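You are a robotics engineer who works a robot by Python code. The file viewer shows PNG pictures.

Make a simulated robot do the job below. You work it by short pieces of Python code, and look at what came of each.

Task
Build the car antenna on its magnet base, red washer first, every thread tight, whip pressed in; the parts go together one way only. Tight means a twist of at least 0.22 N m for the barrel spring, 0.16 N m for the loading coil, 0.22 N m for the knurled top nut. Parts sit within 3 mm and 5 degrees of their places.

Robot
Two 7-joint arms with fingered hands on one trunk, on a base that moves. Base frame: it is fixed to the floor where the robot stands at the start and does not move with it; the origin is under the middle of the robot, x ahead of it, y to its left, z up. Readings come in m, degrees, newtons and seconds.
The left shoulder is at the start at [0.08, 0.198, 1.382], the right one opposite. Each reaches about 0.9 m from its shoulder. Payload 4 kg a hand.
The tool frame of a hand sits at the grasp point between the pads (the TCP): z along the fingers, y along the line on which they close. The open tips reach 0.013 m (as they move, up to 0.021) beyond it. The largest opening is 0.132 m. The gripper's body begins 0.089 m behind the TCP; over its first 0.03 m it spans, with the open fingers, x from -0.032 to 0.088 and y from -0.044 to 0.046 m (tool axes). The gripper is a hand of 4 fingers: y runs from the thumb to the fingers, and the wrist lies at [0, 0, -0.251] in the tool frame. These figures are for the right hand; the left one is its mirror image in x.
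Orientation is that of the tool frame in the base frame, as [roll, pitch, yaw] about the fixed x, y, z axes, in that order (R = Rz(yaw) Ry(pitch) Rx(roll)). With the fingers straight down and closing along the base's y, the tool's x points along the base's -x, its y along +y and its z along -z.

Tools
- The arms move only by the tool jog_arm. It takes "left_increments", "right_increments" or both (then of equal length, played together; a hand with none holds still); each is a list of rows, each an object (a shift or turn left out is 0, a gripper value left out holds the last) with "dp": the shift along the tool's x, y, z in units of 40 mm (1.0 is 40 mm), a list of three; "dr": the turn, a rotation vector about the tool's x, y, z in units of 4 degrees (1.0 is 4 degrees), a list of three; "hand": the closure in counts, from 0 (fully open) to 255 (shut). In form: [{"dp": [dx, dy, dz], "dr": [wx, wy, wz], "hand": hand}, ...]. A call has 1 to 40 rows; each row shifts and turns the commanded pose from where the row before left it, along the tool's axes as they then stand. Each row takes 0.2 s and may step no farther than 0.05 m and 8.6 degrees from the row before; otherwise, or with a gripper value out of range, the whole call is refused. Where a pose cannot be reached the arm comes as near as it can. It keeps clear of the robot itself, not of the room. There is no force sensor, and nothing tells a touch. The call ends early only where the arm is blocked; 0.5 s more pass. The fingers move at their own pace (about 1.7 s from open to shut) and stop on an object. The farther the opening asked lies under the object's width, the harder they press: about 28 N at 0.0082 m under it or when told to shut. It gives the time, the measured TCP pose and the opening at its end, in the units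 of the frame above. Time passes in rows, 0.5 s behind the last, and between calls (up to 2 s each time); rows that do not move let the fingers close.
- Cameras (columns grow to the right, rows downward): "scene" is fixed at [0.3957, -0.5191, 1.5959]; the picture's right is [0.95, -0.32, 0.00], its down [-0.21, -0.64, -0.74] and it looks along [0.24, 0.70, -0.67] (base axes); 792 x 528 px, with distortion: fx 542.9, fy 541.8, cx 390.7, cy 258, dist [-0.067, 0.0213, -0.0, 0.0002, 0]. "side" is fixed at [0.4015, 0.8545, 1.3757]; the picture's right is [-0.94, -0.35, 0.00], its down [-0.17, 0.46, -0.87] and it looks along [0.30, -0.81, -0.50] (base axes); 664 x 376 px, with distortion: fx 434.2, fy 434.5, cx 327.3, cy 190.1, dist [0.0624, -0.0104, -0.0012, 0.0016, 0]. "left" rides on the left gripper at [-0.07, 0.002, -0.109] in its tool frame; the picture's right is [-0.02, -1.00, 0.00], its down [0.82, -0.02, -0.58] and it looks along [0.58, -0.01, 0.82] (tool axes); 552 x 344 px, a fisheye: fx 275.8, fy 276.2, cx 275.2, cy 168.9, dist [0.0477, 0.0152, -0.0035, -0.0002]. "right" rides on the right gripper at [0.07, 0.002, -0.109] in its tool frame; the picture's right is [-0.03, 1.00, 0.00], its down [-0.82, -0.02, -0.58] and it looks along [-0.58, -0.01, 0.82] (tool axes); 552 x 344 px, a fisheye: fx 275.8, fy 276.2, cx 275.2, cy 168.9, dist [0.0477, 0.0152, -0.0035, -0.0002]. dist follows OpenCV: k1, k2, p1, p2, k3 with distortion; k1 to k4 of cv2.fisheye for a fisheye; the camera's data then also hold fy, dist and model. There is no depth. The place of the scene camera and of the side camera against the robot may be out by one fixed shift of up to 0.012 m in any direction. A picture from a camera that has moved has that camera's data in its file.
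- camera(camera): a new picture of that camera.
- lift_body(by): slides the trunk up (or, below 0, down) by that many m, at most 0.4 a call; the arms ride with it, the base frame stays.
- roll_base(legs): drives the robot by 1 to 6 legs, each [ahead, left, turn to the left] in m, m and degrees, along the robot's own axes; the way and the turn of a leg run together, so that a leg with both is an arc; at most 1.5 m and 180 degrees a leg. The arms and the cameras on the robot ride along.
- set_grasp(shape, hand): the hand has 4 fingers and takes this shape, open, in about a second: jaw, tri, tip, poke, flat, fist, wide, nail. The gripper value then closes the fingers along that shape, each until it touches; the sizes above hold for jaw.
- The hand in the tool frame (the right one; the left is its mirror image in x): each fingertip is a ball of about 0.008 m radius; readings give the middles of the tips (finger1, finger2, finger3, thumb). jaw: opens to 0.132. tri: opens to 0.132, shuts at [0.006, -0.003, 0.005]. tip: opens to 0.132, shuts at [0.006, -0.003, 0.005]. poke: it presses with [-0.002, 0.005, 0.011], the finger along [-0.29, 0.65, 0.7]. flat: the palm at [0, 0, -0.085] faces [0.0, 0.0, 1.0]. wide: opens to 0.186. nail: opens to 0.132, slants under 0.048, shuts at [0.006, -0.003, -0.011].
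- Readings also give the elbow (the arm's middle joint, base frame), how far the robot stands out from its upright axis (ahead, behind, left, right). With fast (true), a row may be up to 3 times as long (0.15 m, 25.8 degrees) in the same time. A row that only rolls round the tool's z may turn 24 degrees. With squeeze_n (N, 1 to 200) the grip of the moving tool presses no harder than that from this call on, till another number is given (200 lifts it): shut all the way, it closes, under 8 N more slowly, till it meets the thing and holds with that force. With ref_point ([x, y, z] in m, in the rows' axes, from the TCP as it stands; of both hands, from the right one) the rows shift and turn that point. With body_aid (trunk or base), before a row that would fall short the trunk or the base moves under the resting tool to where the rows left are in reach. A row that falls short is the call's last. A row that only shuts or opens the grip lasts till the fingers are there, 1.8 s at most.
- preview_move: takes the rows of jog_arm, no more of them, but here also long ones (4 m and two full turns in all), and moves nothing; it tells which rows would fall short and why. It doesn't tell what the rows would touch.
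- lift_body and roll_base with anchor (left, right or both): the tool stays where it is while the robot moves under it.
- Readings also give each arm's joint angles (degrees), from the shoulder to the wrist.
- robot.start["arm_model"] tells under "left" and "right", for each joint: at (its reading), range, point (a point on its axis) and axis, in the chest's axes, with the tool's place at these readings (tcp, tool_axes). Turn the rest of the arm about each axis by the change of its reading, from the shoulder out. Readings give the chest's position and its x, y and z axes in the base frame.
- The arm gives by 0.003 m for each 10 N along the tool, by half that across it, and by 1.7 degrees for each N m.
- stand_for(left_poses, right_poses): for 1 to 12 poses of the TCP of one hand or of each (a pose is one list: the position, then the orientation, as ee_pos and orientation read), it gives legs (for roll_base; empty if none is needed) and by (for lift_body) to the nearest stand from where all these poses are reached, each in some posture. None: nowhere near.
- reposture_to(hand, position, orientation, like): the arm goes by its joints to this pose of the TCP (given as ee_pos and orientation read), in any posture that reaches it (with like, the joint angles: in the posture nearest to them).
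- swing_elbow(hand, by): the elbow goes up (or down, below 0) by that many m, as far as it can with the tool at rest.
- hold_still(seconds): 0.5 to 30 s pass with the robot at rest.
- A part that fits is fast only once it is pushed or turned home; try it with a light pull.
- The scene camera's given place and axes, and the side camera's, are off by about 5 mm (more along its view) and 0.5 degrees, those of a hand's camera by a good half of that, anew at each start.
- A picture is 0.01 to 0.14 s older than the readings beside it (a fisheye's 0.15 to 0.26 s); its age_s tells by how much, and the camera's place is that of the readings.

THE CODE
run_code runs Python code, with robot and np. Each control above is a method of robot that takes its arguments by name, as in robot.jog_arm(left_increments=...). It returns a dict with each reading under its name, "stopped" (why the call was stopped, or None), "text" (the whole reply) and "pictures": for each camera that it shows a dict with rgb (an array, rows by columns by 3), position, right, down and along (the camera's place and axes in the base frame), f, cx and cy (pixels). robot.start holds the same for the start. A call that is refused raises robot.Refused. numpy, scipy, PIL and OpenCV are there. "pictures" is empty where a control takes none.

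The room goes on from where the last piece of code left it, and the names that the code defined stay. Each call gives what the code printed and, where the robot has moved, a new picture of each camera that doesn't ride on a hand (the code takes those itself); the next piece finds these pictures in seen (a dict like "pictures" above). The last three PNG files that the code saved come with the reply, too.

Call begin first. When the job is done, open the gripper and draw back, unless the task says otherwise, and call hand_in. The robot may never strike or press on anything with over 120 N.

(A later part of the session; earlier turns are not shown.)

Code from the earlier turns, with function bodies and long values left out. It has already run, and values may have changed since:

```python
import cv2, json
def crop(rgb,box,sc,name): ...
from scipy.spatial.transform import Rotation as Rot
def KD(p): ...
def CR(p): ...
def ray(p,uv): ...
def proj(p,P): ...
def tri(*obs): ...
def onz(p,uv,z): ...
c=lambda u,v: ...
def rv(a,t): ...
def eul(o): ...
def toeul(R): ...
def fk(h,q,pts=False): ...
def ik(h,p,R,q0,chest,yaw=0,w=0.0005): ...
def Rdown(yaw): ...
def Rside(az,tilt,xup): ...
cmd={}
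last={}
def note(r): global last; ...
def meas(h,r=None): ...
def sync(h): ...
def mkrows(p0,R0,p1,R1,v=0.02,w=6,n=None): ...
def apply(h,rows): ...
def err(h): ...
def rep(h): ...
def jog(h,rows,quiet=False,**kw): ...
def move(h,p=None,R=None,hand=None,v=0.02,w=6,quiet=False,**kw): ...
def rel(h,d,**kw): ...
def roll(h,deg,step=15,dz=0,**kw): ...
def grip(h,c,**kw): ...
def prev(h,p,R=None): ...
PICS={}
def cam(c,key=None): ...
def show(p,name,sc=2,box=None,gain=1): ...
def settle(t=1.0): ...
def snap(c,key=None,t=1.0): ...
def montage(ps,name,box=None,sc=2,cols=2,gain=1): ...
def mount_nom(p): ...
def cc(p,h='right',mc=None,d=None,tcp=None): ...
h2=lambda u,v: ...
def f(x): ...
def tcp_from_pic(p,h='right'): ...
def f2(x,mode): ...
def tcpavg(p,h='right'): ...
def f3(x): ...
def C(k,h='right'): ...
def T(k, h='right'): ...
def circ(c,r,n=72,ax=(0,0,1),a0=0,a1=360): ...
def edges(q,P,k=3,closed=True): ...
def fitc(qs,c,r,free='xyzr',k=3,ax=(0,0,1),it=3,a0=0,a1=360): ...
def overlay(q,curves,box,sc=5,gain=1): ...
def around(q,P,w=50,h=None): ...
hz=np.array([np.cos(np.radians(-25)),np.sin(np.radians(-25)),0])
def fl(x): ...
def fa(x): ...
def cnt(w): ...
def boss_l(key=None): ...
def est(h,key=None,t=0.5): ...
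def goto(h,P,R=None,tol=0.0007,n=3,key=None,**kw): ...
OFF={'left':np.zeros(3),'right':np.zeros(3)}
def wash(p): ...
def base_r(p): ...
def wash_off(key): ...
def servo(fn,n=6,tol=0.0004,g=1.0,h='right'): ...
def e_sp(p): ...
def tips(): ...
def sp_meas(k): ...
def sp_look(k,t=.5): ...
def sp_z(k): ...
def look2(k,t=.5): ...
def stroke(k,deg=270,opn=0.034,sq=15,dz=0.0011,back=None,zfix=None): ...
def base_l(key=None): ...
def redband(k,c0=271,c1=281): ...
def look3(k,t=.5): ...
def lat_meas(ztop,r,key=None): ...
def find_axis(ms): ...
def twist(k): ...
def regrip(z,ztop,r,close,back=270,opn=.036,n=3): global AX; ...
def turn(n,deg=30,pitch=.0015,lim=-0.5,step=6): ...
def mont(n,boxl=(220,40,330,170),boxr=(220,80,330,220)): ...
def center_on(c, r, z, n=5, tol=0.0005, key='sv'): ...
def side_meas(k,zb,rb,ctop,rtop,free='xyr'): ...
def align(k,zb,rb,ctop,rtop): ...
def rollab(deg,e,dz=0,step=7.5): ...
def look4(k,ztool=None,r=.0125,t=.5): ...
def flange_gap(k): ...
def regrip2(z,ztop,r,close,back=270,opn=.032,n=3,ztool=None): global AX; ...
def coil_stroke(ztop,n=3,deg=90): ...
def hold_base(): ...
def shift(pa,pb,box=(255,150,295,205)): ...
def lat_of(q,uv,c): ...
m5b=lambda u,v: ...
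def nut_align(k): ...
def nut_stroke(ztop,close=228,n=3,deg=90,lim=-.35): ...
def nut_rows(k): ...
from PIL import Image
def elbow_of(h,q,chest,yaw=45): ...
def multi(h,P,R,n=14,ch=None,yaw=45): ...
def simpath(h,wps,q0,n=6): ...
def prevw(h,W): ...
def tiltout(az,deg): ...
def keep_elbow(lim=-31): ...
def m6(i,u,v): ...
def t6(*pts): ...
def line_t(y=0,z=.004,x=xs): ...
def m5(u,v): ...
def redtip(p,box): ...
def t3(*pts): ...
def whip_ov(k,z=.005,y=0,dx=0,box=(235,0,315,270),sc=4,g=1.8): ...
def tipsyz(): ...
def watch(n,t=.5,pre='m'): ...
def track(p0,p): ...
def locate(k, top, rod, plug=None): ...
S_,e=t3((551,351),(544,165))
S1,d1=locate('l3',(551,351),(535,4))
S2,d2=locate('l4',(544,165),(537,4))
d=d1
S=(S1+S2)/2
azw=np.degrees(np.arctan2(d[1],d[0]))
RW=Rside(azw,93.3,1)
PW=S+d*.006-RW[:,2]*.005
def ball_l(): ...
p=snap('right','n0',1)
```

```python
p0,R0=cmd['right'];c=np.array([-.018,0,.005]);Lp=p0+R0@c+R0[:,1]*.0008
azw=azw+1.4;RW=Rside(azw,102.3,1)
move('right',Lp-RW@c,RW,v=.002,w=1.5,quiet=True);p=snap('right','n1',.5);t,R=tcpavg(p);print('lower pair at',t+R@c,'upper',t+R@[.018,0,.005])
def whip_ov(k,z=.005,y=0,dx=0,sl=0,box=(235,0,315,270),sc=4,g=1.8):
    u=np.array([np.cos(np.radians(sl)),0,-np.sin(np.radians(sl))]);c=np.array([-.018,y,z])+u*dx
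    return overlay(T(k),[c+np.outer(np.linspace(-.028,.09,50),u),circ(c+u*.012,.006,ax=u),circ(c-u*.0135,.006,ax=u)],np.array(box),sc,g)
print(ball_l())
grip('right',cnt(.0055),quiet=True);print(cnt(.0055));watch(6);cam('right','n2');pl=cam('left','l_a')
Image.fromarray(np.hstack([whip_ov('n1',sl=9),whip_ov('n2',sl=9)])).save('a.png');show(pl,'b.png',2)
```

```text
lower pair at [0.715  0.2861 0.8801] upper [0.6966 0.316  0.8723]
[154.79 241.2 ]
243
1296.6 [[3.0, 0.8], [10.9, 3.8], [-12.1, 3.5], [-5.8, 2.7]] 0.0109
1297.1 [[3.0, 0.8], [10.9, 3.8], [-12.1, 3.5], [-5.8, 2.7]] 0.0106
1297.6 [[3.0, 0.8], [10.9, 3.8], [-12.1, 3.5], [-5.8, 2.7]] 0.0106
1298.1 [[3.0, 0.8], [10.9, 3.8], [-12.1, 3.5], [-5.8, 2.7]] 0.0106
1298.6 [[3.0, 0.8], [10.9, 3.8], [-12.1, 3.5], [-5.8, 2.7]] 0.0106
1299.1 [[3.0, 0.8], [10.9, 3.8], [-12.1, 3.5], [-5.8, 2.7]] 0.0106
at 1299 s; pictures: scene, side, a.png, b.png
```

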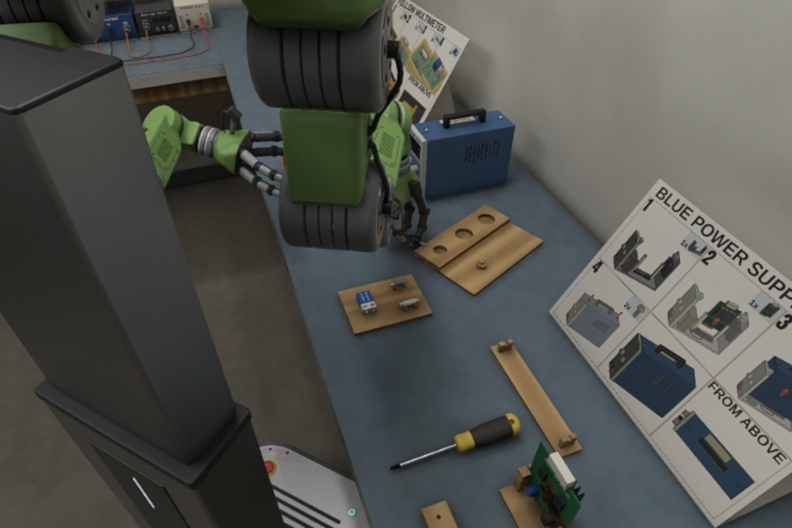

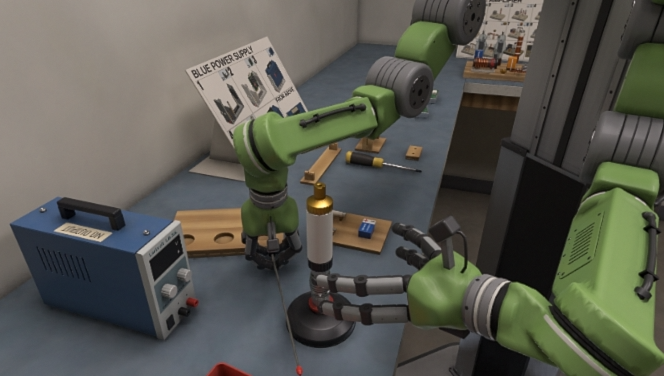

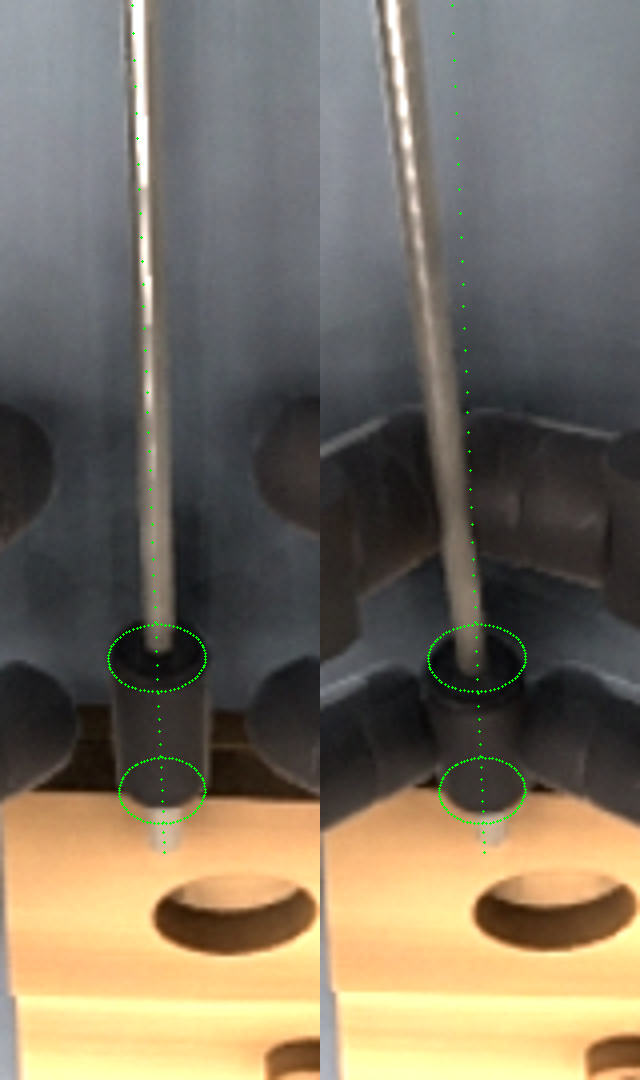

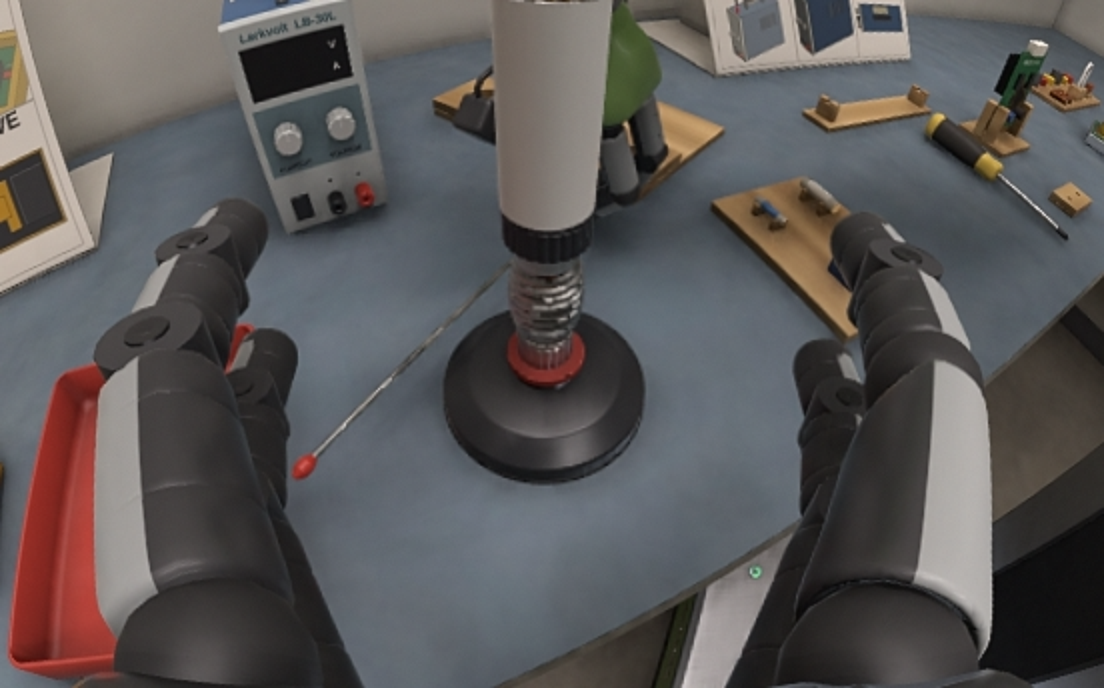

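```python
rel('right',[0,0,.006],v=.002,quiet=True);snap('right','o0',.5);ks=['o0']
def ball2():
    p=cam('left');b=redtip(p,(125,190,185,262));return None if b is None else b.round(2)
print(ball2())
for j in range(1,9):
    for m in range(4):
        rel('right',[0,0,.008],v=.004,quiet=True);rel('right',[0,0,-.008],v=.004,quiet=True)
    snap('right','o%d'%j,2);ks.append('o%d'%j);print(last['time_s'],tipsyz(),last['right_width'],ball2())
    if last['right_width']<.008: break
montage([PICS[k] for k in ks],'a.png',(205,90,345,235),3.3,cols=3,gain=2)
```

```text
[146.58 223.73]
1308.8 [[1.4, -0.2], [10.9, 3.8], [-12.1, 3.5], [-5.8, 2.7]] 0.0107 [146.35 222.05]
1316.7 [[1.4, -0.2], [10.9, 3.8], [-12.1, 3.5], [-5.8, 2.7]] 0.0107 [146.29 221.78]
1324.7 [[1.4, -0.2], [10.9, 3.8], [-12.1, 3.5], [-5.8, 2.7]] 0.0107 [145.83 220.38]
1332.8 [[1.4, -0.2], [10.9, 3.8], [-12.1, 3.5], [-5.8, 2.7]] 0.0107 [146.36 220.25]
1340.8 [[1.4, -0.2], [10.9, 3.8], [-12.1, 3.5], [-5.8, 2.7]] 0.0107 [145.9  219.88]
1348.7 [[1.4, -0.2], [10.9, 3.8], [-12.1, 3.5], [-5.8, 2.7]] 0.0107 [146.21 219.13]
1356.6 [[1.4, -0.2], [10.9, 3.8], [-12.1, 3.5], [-5.8, 2.7]] 0.0107 [146.04 218.51]
1364.8 [[1.4, -0.2], [10.9, 3.8], [-12.1, 3.5], [-5.8, 2.7]] 0.0107 [145.86 217.21]
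at 1365 s; pictures: scene, side, a.png
```

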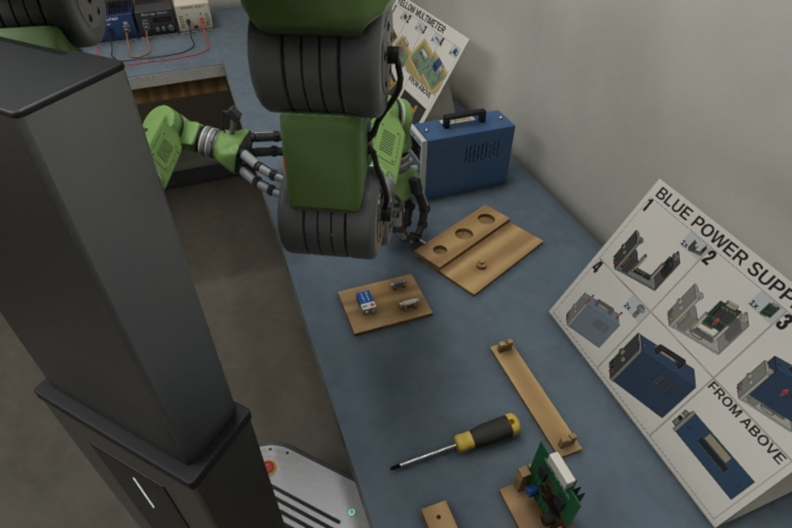

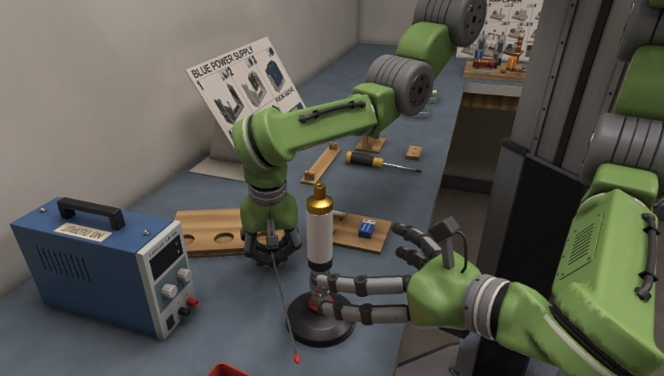

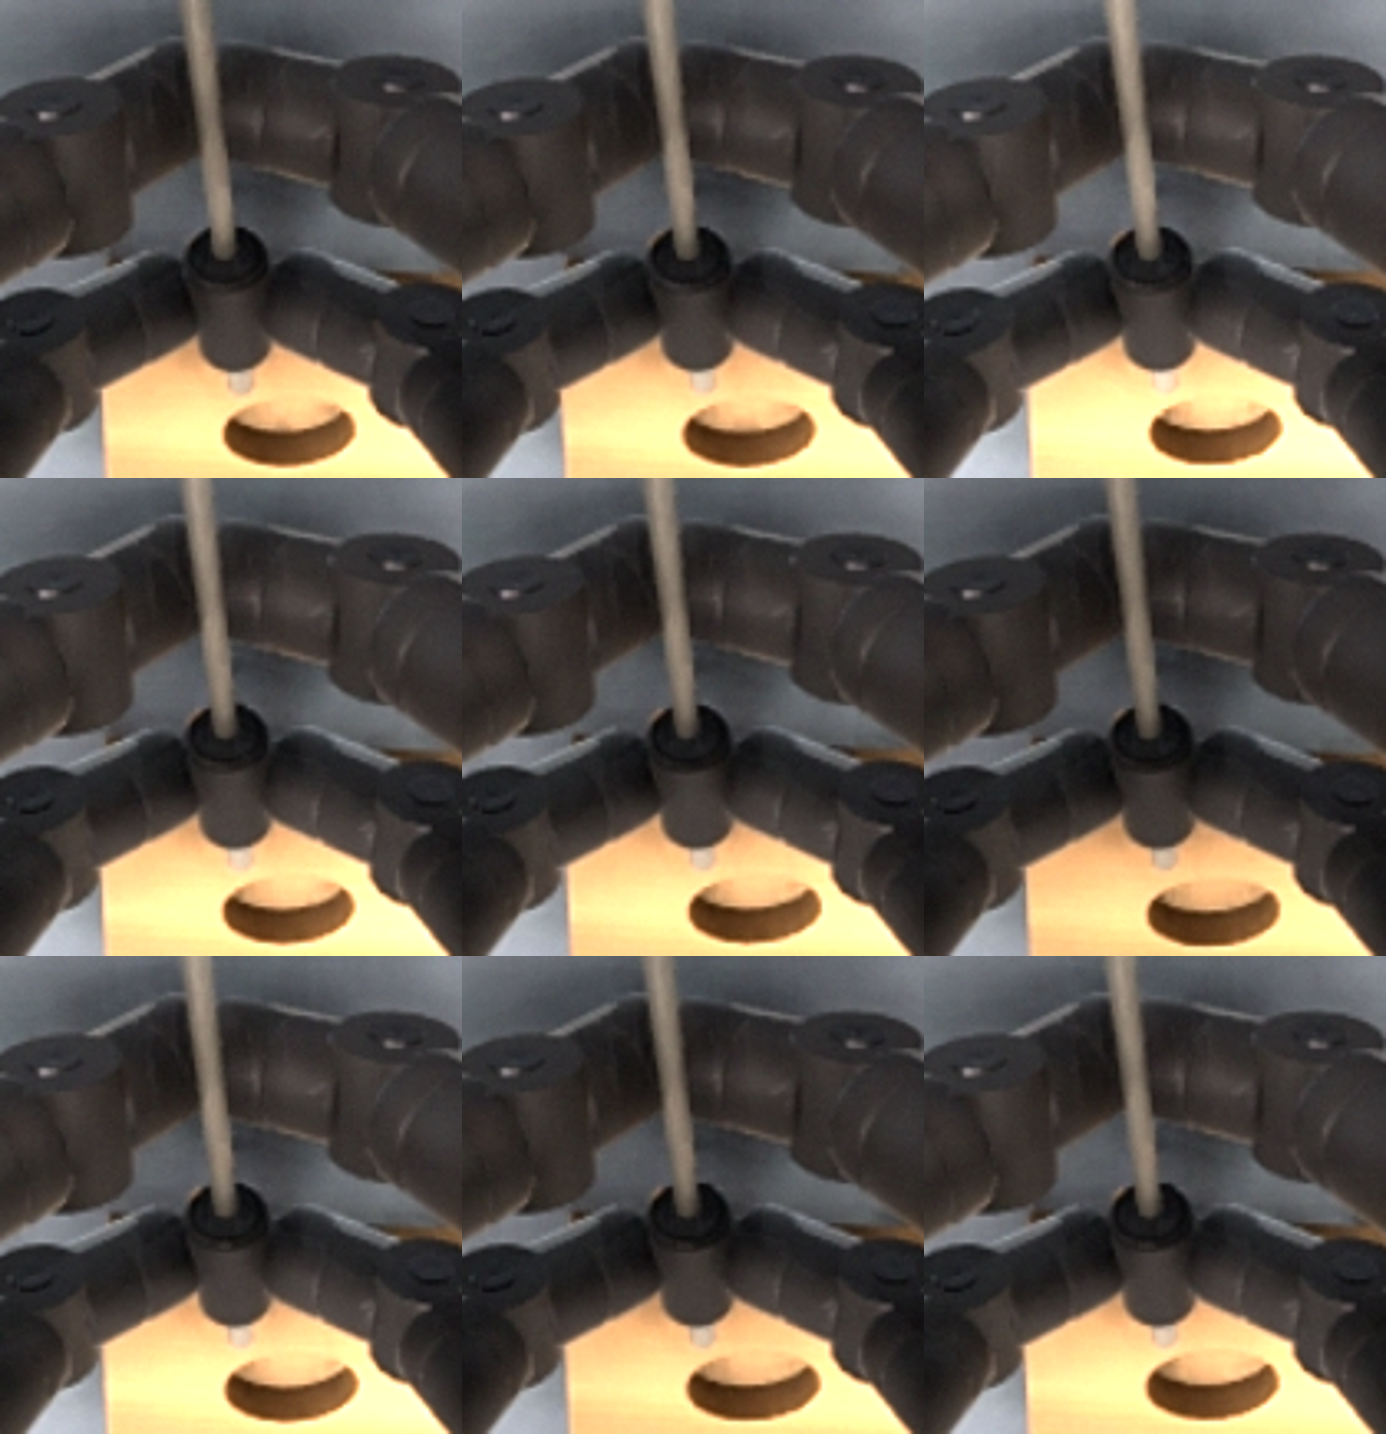

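```python
pl=cam('left','l_e');s=cam('side','s_e');p=cam('right','p0');t,R=tcpavg(p)
bl=redtip(pl,(125,190,185,262));bs=redtip(s,(285,345,310,372));print(bl,bs)
Bw,e=tri((C('l_e','left'),bl),(s,bs));print('ball',Bw,e,'tool',R.T@(Bw-t))
o,dd=ray(C('l_e','left'),bl);Lp=t+R@[-.018,0,.005]
ss=np.linspace(.1,.5,4001);i=np.argmin(np.abs(np.linalg.norm(o+np.outer(ss,dd)-Lp,axis=1)-.278)+ (ss<.2)*1);Bw2=o+ss[i]*dd;b=R.T@(Bw2-Lp);print(Bw2,b,np.degrees(np.arctan2(-b[2],b[0])),np.degrees(np.arcsin(b[1]/np.linalg.norm(b))))
def wmodel(x):
    sl,yw=np.radians(x[3:5]);u=np.array([np.cos(sl)*np.cos(yw),np.sin(yw),-np.sin(sl)*np.cos(yw)]);return np.array(x[:3]),u   # x[:3] = plug tip
def wcurves(x,Tf=None):
    P,u=wmodel(x);cs=[P+np.outer(np.linspace(.04,.3,120),u),circ(P,.0024,ax=u)[::3],circ(P+u*.0145,.006,ax=u)[::2],circ(P+u*.040,.006,ax=u)[::2]]
    return cs if Tf is None else [c@Tf[1].T+Tf[0] for c in cs]
Image.fromarray(np.clip(cv2.resize(p['rgb'][140:220,245:305].astype(float)*2.2,None,fx=12,fy=12,interpolation=cv2.INTER_CUBIC),0,255).astype(np.uint8)).save('a.png')
show(p,'b.png',4,(215,0,335,220),1.8)
```

```text
[145.8619 217.1899] [296.4232 358.0338]
ball [0.5695 0.5139 0.9124] [0.0014, 0.0014] tool [ 0.2408 -0.0046 -0.0772]
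[0.6478 0.542  0.8023] [0.2657 0.0762 0.0294] -6.316415571998008 15.908661416900824
at 1365 s; pictures: a.png, b.png
```

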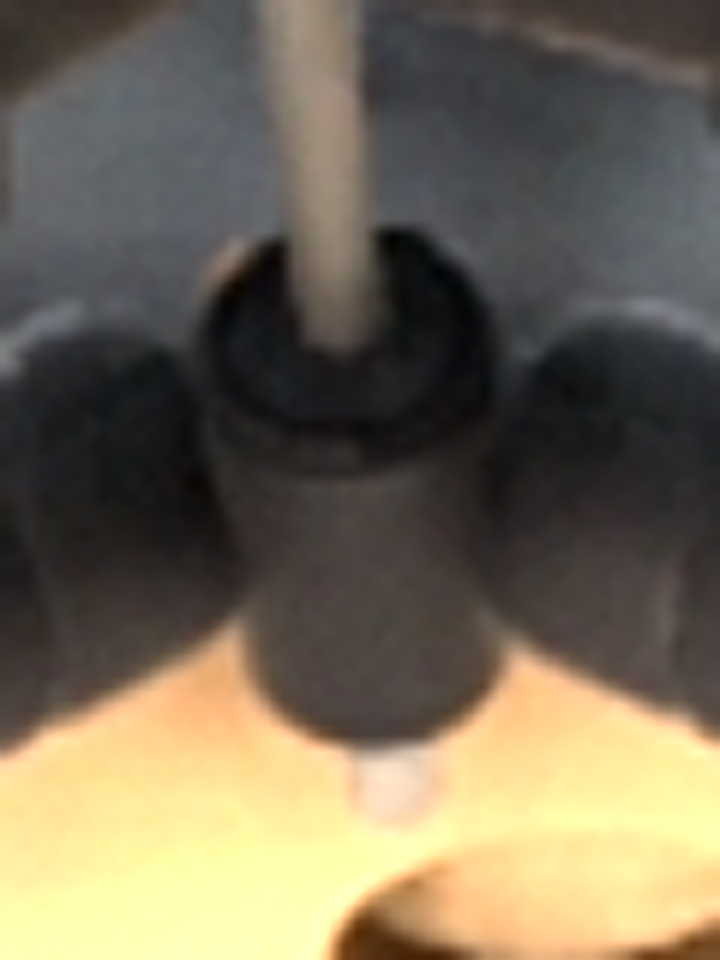

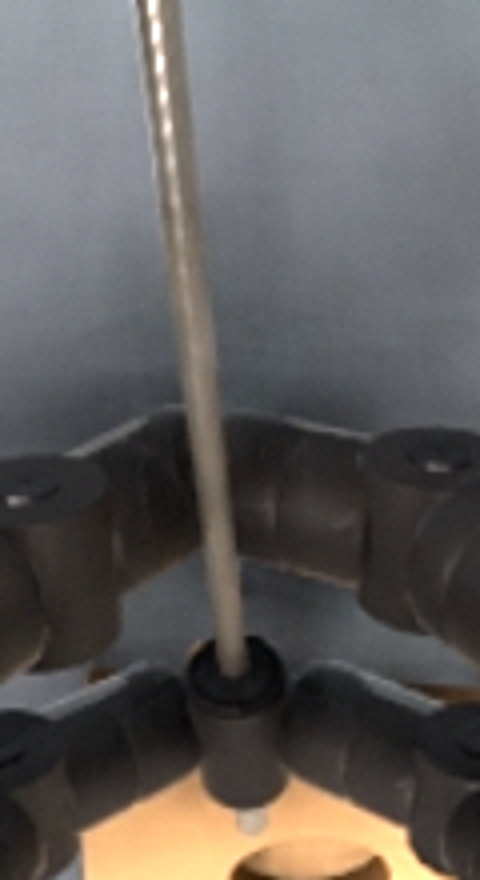

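```python
from scipy.optimize import least_squares
q=T('p0');ql=C('l_e','left')
def px(o,sc,u,v): return np.array([o[0]+u/sc-.5,o[1]+v/sc-.5])
def linedist(q,P,u,uv):
    o,dd=ray(q,uv);n=np.cross(u,dd);n/=np.linalg.norm(n);return n@(P-o)
def res(x):
    P,u=wmodel(x);r=[]
    r+=list(proj(q,(P+u*.040)[None])[0]-px((245,140),12,343,340))
    r+=list(proj(q,(P+u*.0005)[None])[0]-px((245,140),12,395,785))
    r.append(proj(q,circ(P+u*.015,.0058,ax=u))[:,1].max()-px((245,140),12,375,745)[1])
    for uv in [(159,2),(204,420)]: r.append(linedist(q,P,u,px((215,0),4,*uv))*2500)
    r+=list((proj(ql,(t+R@(P+u*.306))[None])[0]-bl)*.5)
    r+=list((proj(s,(t+R@(P+u*.306))[None])[0]-bs)*.1)
    r.append((P@u+.028-np.array([-.018,0,.004])@u)*300)
    return r
o=least_squares(res,[-.044,0.002,.014,20,-3],x_scale=[.001,.001,.001,1,1]);XW=o.x;print(XW,np.round(o.fun,2))
P,u=wmodel(XW);c=np.array([-.018,0,.0037]);cc_=P+u*((c-P)@u);print('axis point at pinch',cc_,'offset',(cc_-c)*1000,'along',(c-P)@u)
Image.fromarray(overlay(q,wcurves(XW),np.array([215,0,335,220]),5,1.8)).save('a.png')
```

```text
[-0.0465  0.0011  0.0167 19.2595 -2.166 ] [-0.03 -0.14 -0.08 -0.13  0.28  0.23 -0.28 -0.39  0.2   0.55 -0.15 -0.93]
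axis point at pinch [-0.0171 -0.0001  0.0064] offset [ 0.9468 -0.1016  2.7213] along 0.03119149837554804
at 1365 s; pictures: a.png
```

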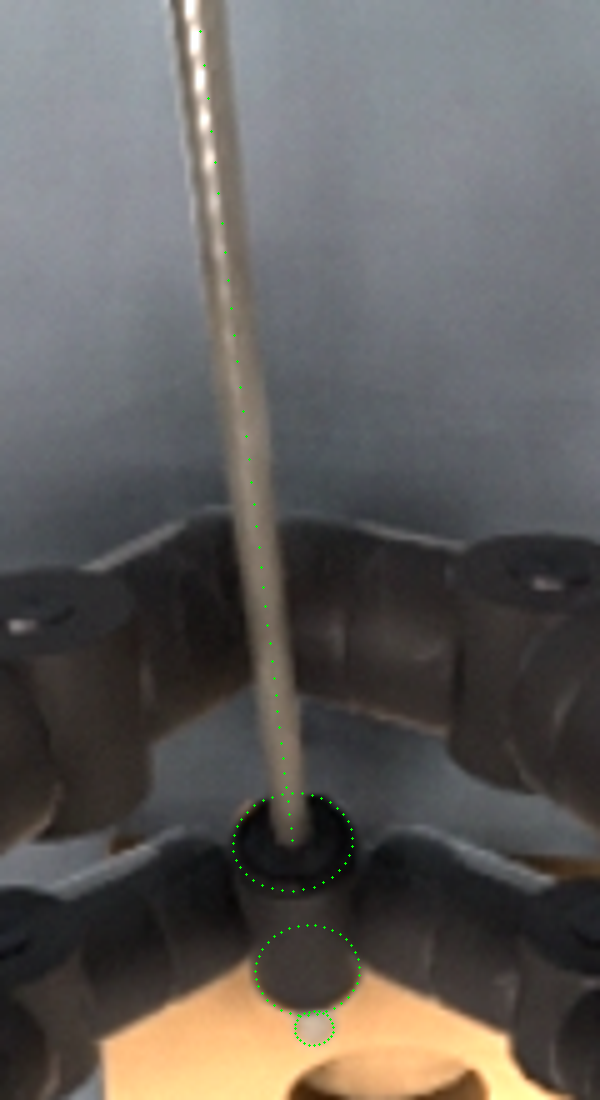

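```python
HOLE=np.array([0.5775,0.3908,1.1025])
XW=np.array([-.0445,.0011,.0145,19.3,-2.2])
def Rins(az,x,lean=1.5):
    P,u=wmodel(x);w=np.cross(u,[1,0,0]);Rf=Rot.from_rotvec(w/np.linalg.norm(w)*np.arccos(u[0])).as_matrix()
    return Rside(az,lean,1)@Rf
RI=Rins(95,XW);print(RI@wmodel(XW)[1],RI[:,2])
PI=HOLE-RI@XW[:3];print(PI)
chest=np.array(last['chest position']);q0=np.array(last['right_joint angles'])
W=[cmd['right'],([0.708,0.30,0.92],Rside(112,95,1)),([0.71,0.30,1.00],Rside(104,65,1)),([0.69,0.32,1.10],Rside(98,38,1)),([0.63,0.365,1.17],Rside(95,25,1)),(PI+[0,0,.014],RI)]
simpath('right',W,q0);prevw('right',W)
RL2=Rside(-25,0,-1);WL=[cmd['left'],(np.r_[HOLE[:2],1.085]-0.08*hz,RL2)]
simpath('left',WL,last['left_joint angles']);prevw('left',WL);print(last['left_joint angles'],last['left_elbow'])
```

```text
[-0.0023  0.0261  0.9997] [-0.088   0.9308 -0.3549]
[0.578  0.3931 1.1493]
   [0.708 0.3   0.92 ] [ -15.  -14.   66.   44.   38. -122.   80.] e 0.0000 [0.548 0.053 1.179]
   [0.71 0.3  1.  ] [   0.  -27.   61.   78.   63. -121.   78.] e 0.0000 [ 0.525 -0.012  1.149]
   [0.69 0.32 1.1 ] [   8.  -29.   47.  104.   79. -110.   78.] e 0.0000 [ 0.496 -0.042  1.122]
   [0.63  0.365 1.17 ] [ -4. -32.  44. 116.  69. -91.  81.] e 0.0000 [ 0.478 -0.062  1.119]
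   [0.578 0.393 1.163] [-17. -33.  38. 119.  56. -74.  82.] e 0.0000 [ 0.472 -0.083  1.113]
9 every row is in reach
right fingertips at the last pose, as now bent (base frame): [[0.579, 0.399, 1.181], [0.587, 0.391, 1.145], [0.564, 0.389, 1.146], [0.571, 0.401, 1.181]]
   [0.505 0.425 1.085] [  33.  -15.   16.   95.  138. -129.   52.] e 0.0000 [0.212 0.231 1.089]
1 every row is in reach
left fingertips at the last pose, as now bent (base frame): [[0.54, 0.49, 1.103], [0.541, 0.491, 1.067], [0.478, 0.356, 1.066], [0.478, 0.356, 1.102]]
[32.5, -34.0, 54.5, 66.7, 119.0, -126.6, 38.7] [0.212, 0.2336, 1.1367]
at 1365 s; pictures: scene, side
```

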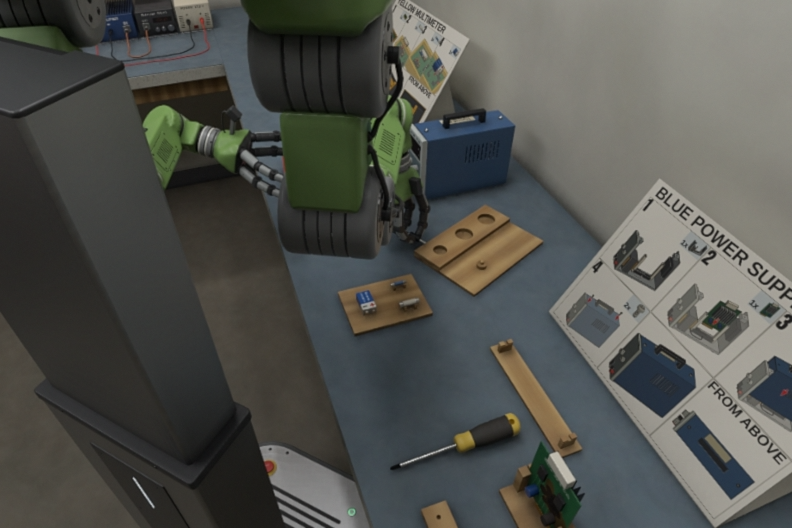

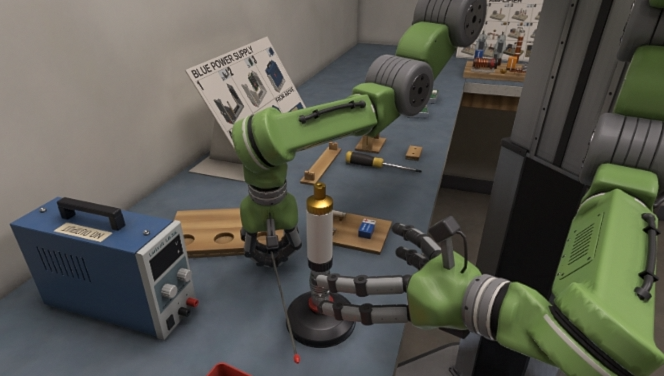

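```python
move('left',*WL[1],v=.012,w=3);pl=snap('left','ob3',.5);show(pl,'b.png',2)
ks=['p0']
for j,(P,R) in enumerate(W[1:3]):
    move('right',P,R,v=0.008,w=2.5);cam('right','q%d'%j);ks.append('q%d'%j);print(tipsyz(),last['right_width'])
montage([PICS[k] for k in ks],'a.png',(205,90,345,235),3.3,cols=3,gain=2)
```

```text
left pos [0.5062 0.4277 1.084 ] ori [-121.6, 89.9, -146.4] err mm [ 1.2  3.1 -1. ] deg [-0.2   0.05 -0.09] w 0.132 q [  33.  -34.   56.   64.  135. -128.   42.] t 1366.4
right pos [0.7054 0.298  0.9211] ori [179.9, 5.2, 112.1] err mm [-2.6 -2.   1.1] deg [-0.11 -0.2  -0.1 ] w 0.0107 q [ -16.  -11.   54.   55.   41. -126.   82.] t 1368.3
[[1.4, -0.2], [10.9, 3.8], [-12.1, 3.5], [-5.8, 2.7]] 0.0107
right pos [0.7077 0.299  1.0003] ori [179.8, -25.1, 104.3] err mm [-2.3 -1.   0.3] deg [-0.07  0.1  -0.27] w 0.0107 q [   0.  -30.   64.   75.   61. -117.   74.] t 1371.3
[[1.4, -0.2], [10.9, 3.8], [-12.1, 3.5], [-5.8, 2.7]] 0.0107
at 1371 s; pictures: scene, side, b.png, a.png
```

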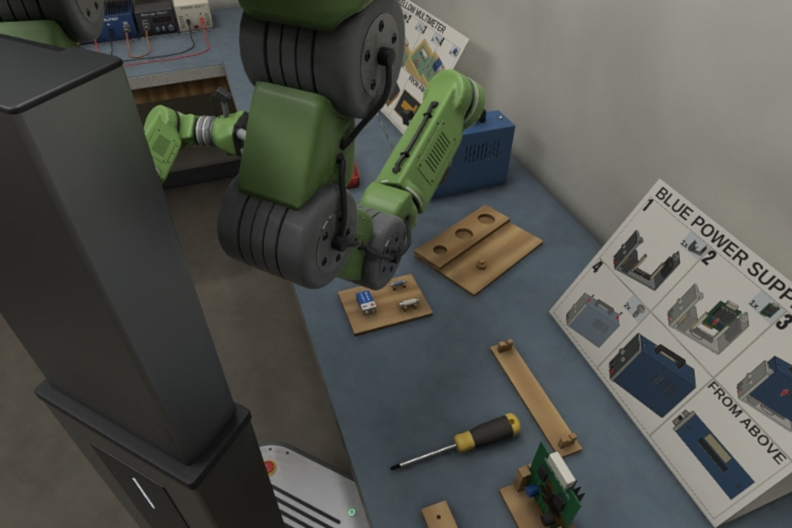

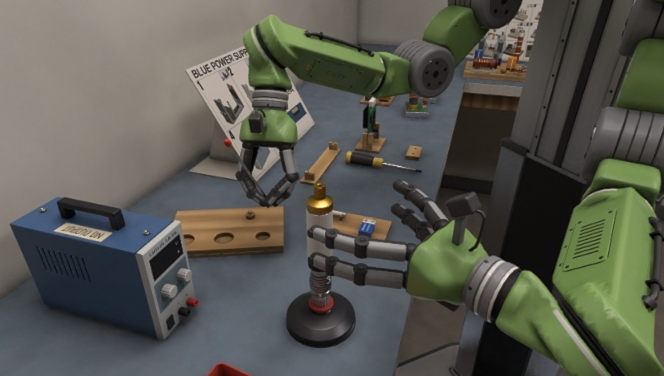

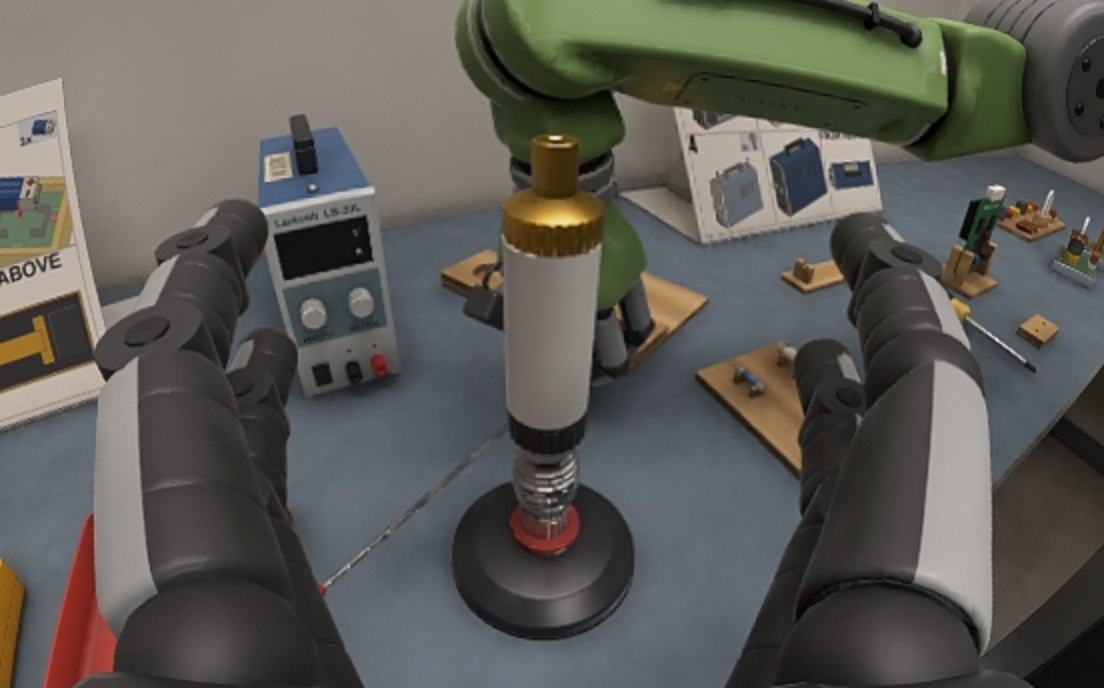

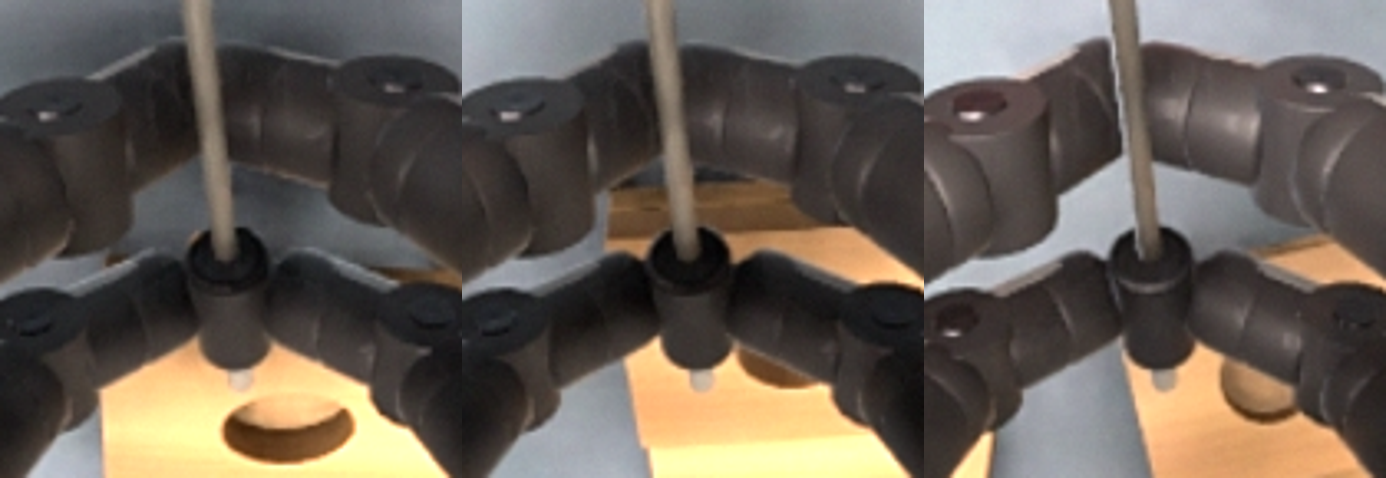

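```python
cam('left','q1l');cam('side','q1s')
move('right',[0.70,0.31,1.06],Rside(100,45,1),v=0.008,w=2.5);snap('right','q2',.5);cam('left','q2l');cam('side','q2s');print(tipsyz(),last['right_width'])
ims=[]
for k in ['q1','q2']:
    tt=tcpavg(PICS[k])
    ims.append(np.hstack([overlay(C(k+'l','left'),wcurves(XW,tt),np.array([150,0,350,200]),3,1.3),overlay(PICS[k+'s'],wcurves(XW,tt),np.array([180,30,380,230]),3,1.3)]))
Image.fromarray(np.vstack(ims)).save('b.png')
Image.fromarray(np.hstack([overlay(T(k),wcurves(XW),np.array([235,0,315,220]),5,1.8) for k in ['q1','q2']])).save('a.png')
```

```text
right pos [0.6998 0.3097 1.0605] ori [-179.7, -44.7, 99.7] err mm [-0.2 -0.3  0.5] deg [ 0.09 -0.3   0.21] w 0.0107 q [   8.  -38.   65.   86.   74. -108.   69.] t 1373.4
[[1.4, -0.2], [10.9, 3.8], [-12.1, 3.5], [-5.8, 2.7]] 0.0107
at 1374 s; pictures: scene, side, b.png, a.png
```

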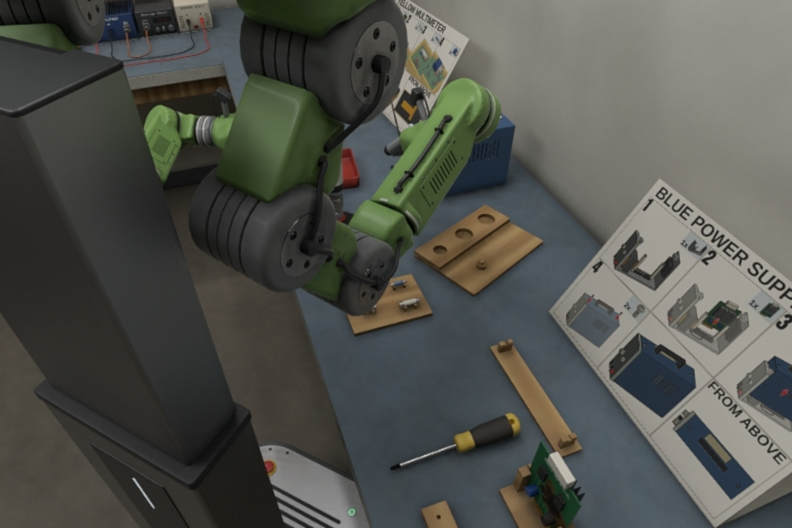

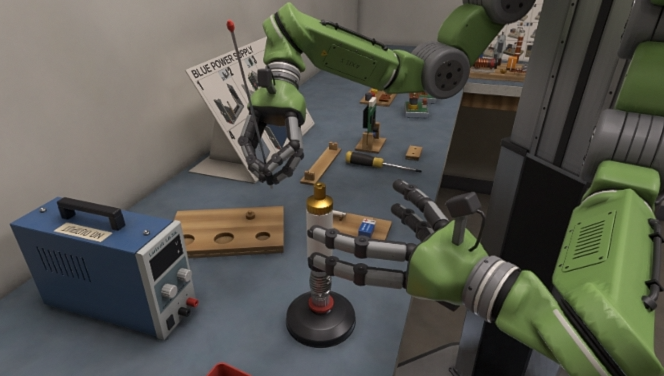

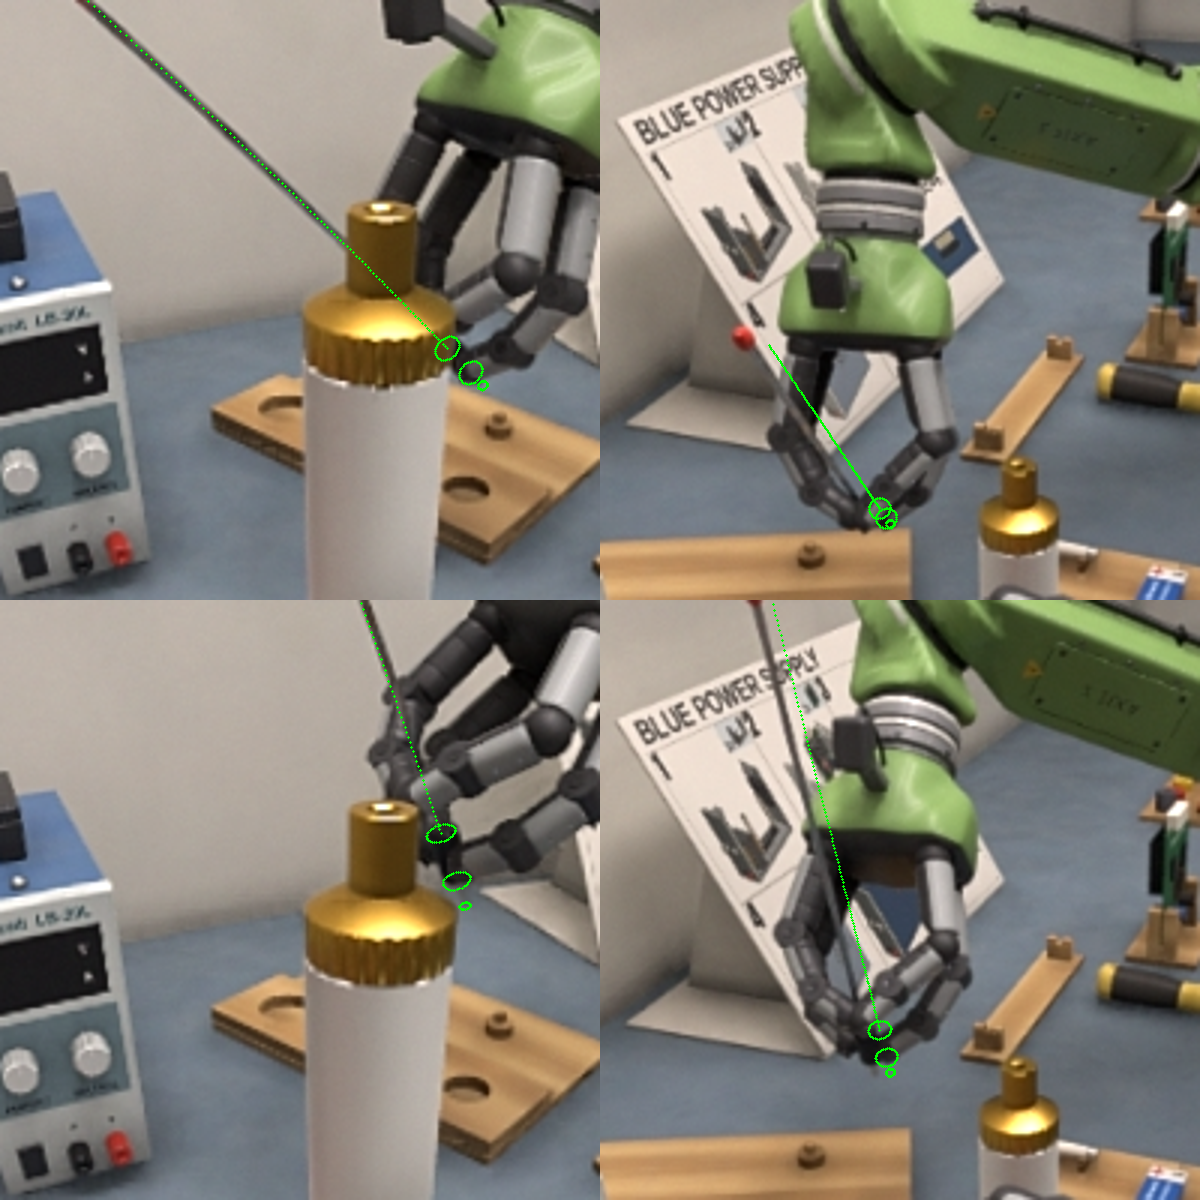

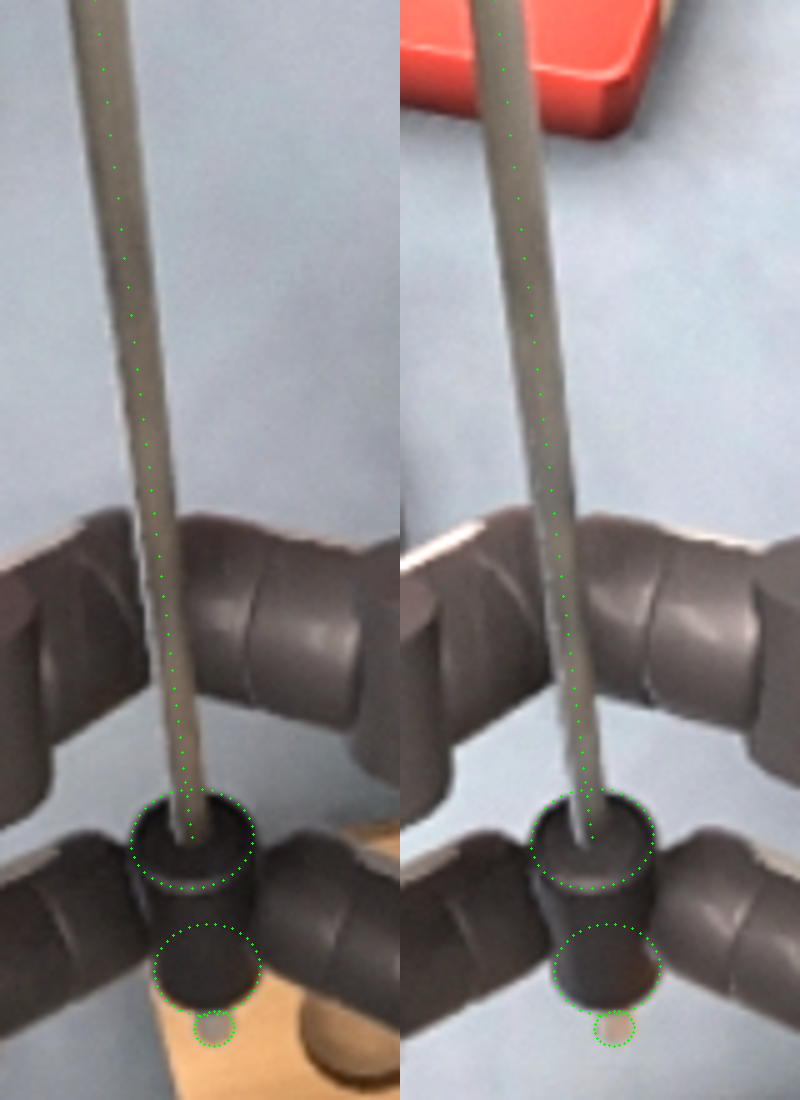

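```python
def tip_pose(tip,lean,az=95):
    R=Rins(az,XW,lean);return np.array(tip)-R@XW[:3]+OFF['right'],R
OFF['right']=np.array([0.0005,0.0005,-0.0005])
move('right',*tip_pose([0.65,0.345,1.105],12,97),v=.008,w=2.5,quiet=True)
move('right',*tip_pose(HOLE+[0.02,-0.012,.018],7),v=.006,w=1.5,quiet=True)
move('right',*tip_pose(HOLE+[0,0,.012],3),v=.003,w=.6)
def look_ins(k,t=.5,name='a.png'):
    p=snap('right',k,t);pl=cam('left',k+'l');tt=tcpavg(p);P,u=wmodel(XW)
    print(k,'t',last['time_s'],'tcp',tt[0],'c-t',((cmd['right'][0]-tt[0])*1000).round(1),'tip-hole',((tt[0]+tt[1]@P-HOLE)*1000).round(1),'u',np.degrees(tt[1]@u)[:2].round(1),tipsyz(),last['right_width'])
    hc=[circ(HOLE,.0076)[::2],circ(HOLE,.0037)[::3]]
    a=overlay(C(k+'l','left'),[],np.array([245,0,310,100]),10,1.3)
    b=overlay(C(k),[],np.array([245,150,310,250]),10,1.6)
    Image.fromarray(np.hstack([a,b])).save(name)
    a=overlay(C(k+'l','left'),wcurves(XW,tt)+hc,np.array([245,0,310,100]),10,1.3)
    b=overlay(C(k),wcurves(XW,tt)+hc,np.array([245,150,310,250]),10,1.6)
    Image.fromarray(np.hstack([a,b])).save('b.png')
look_ins('r0')
```

```text
right pos [0.5783 0.3926 1.1609] ori [-174.2, -67.3, 89.1] err mm [-0.1 -2.2  0.2] deg [-0.03 -0.29  0.08] w 0.0107 q [-17. -48.  60. 105.  55. -69.  77.] t 1381.9
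r0 t 1382.4 tcp [0.578  0.3934 1.1617] c-t [ 0.4  1.4 -1. ] tip-hole [ 0.1 -1.1 12.5] u [-0.3  3.2] [[1.4, -0.2], [10.9, 3.8], [-12.1, 3.5], [-5.8, 2.7]] 0.0107
at 1382 s; pictures: scene, side, a.png, b.png
```

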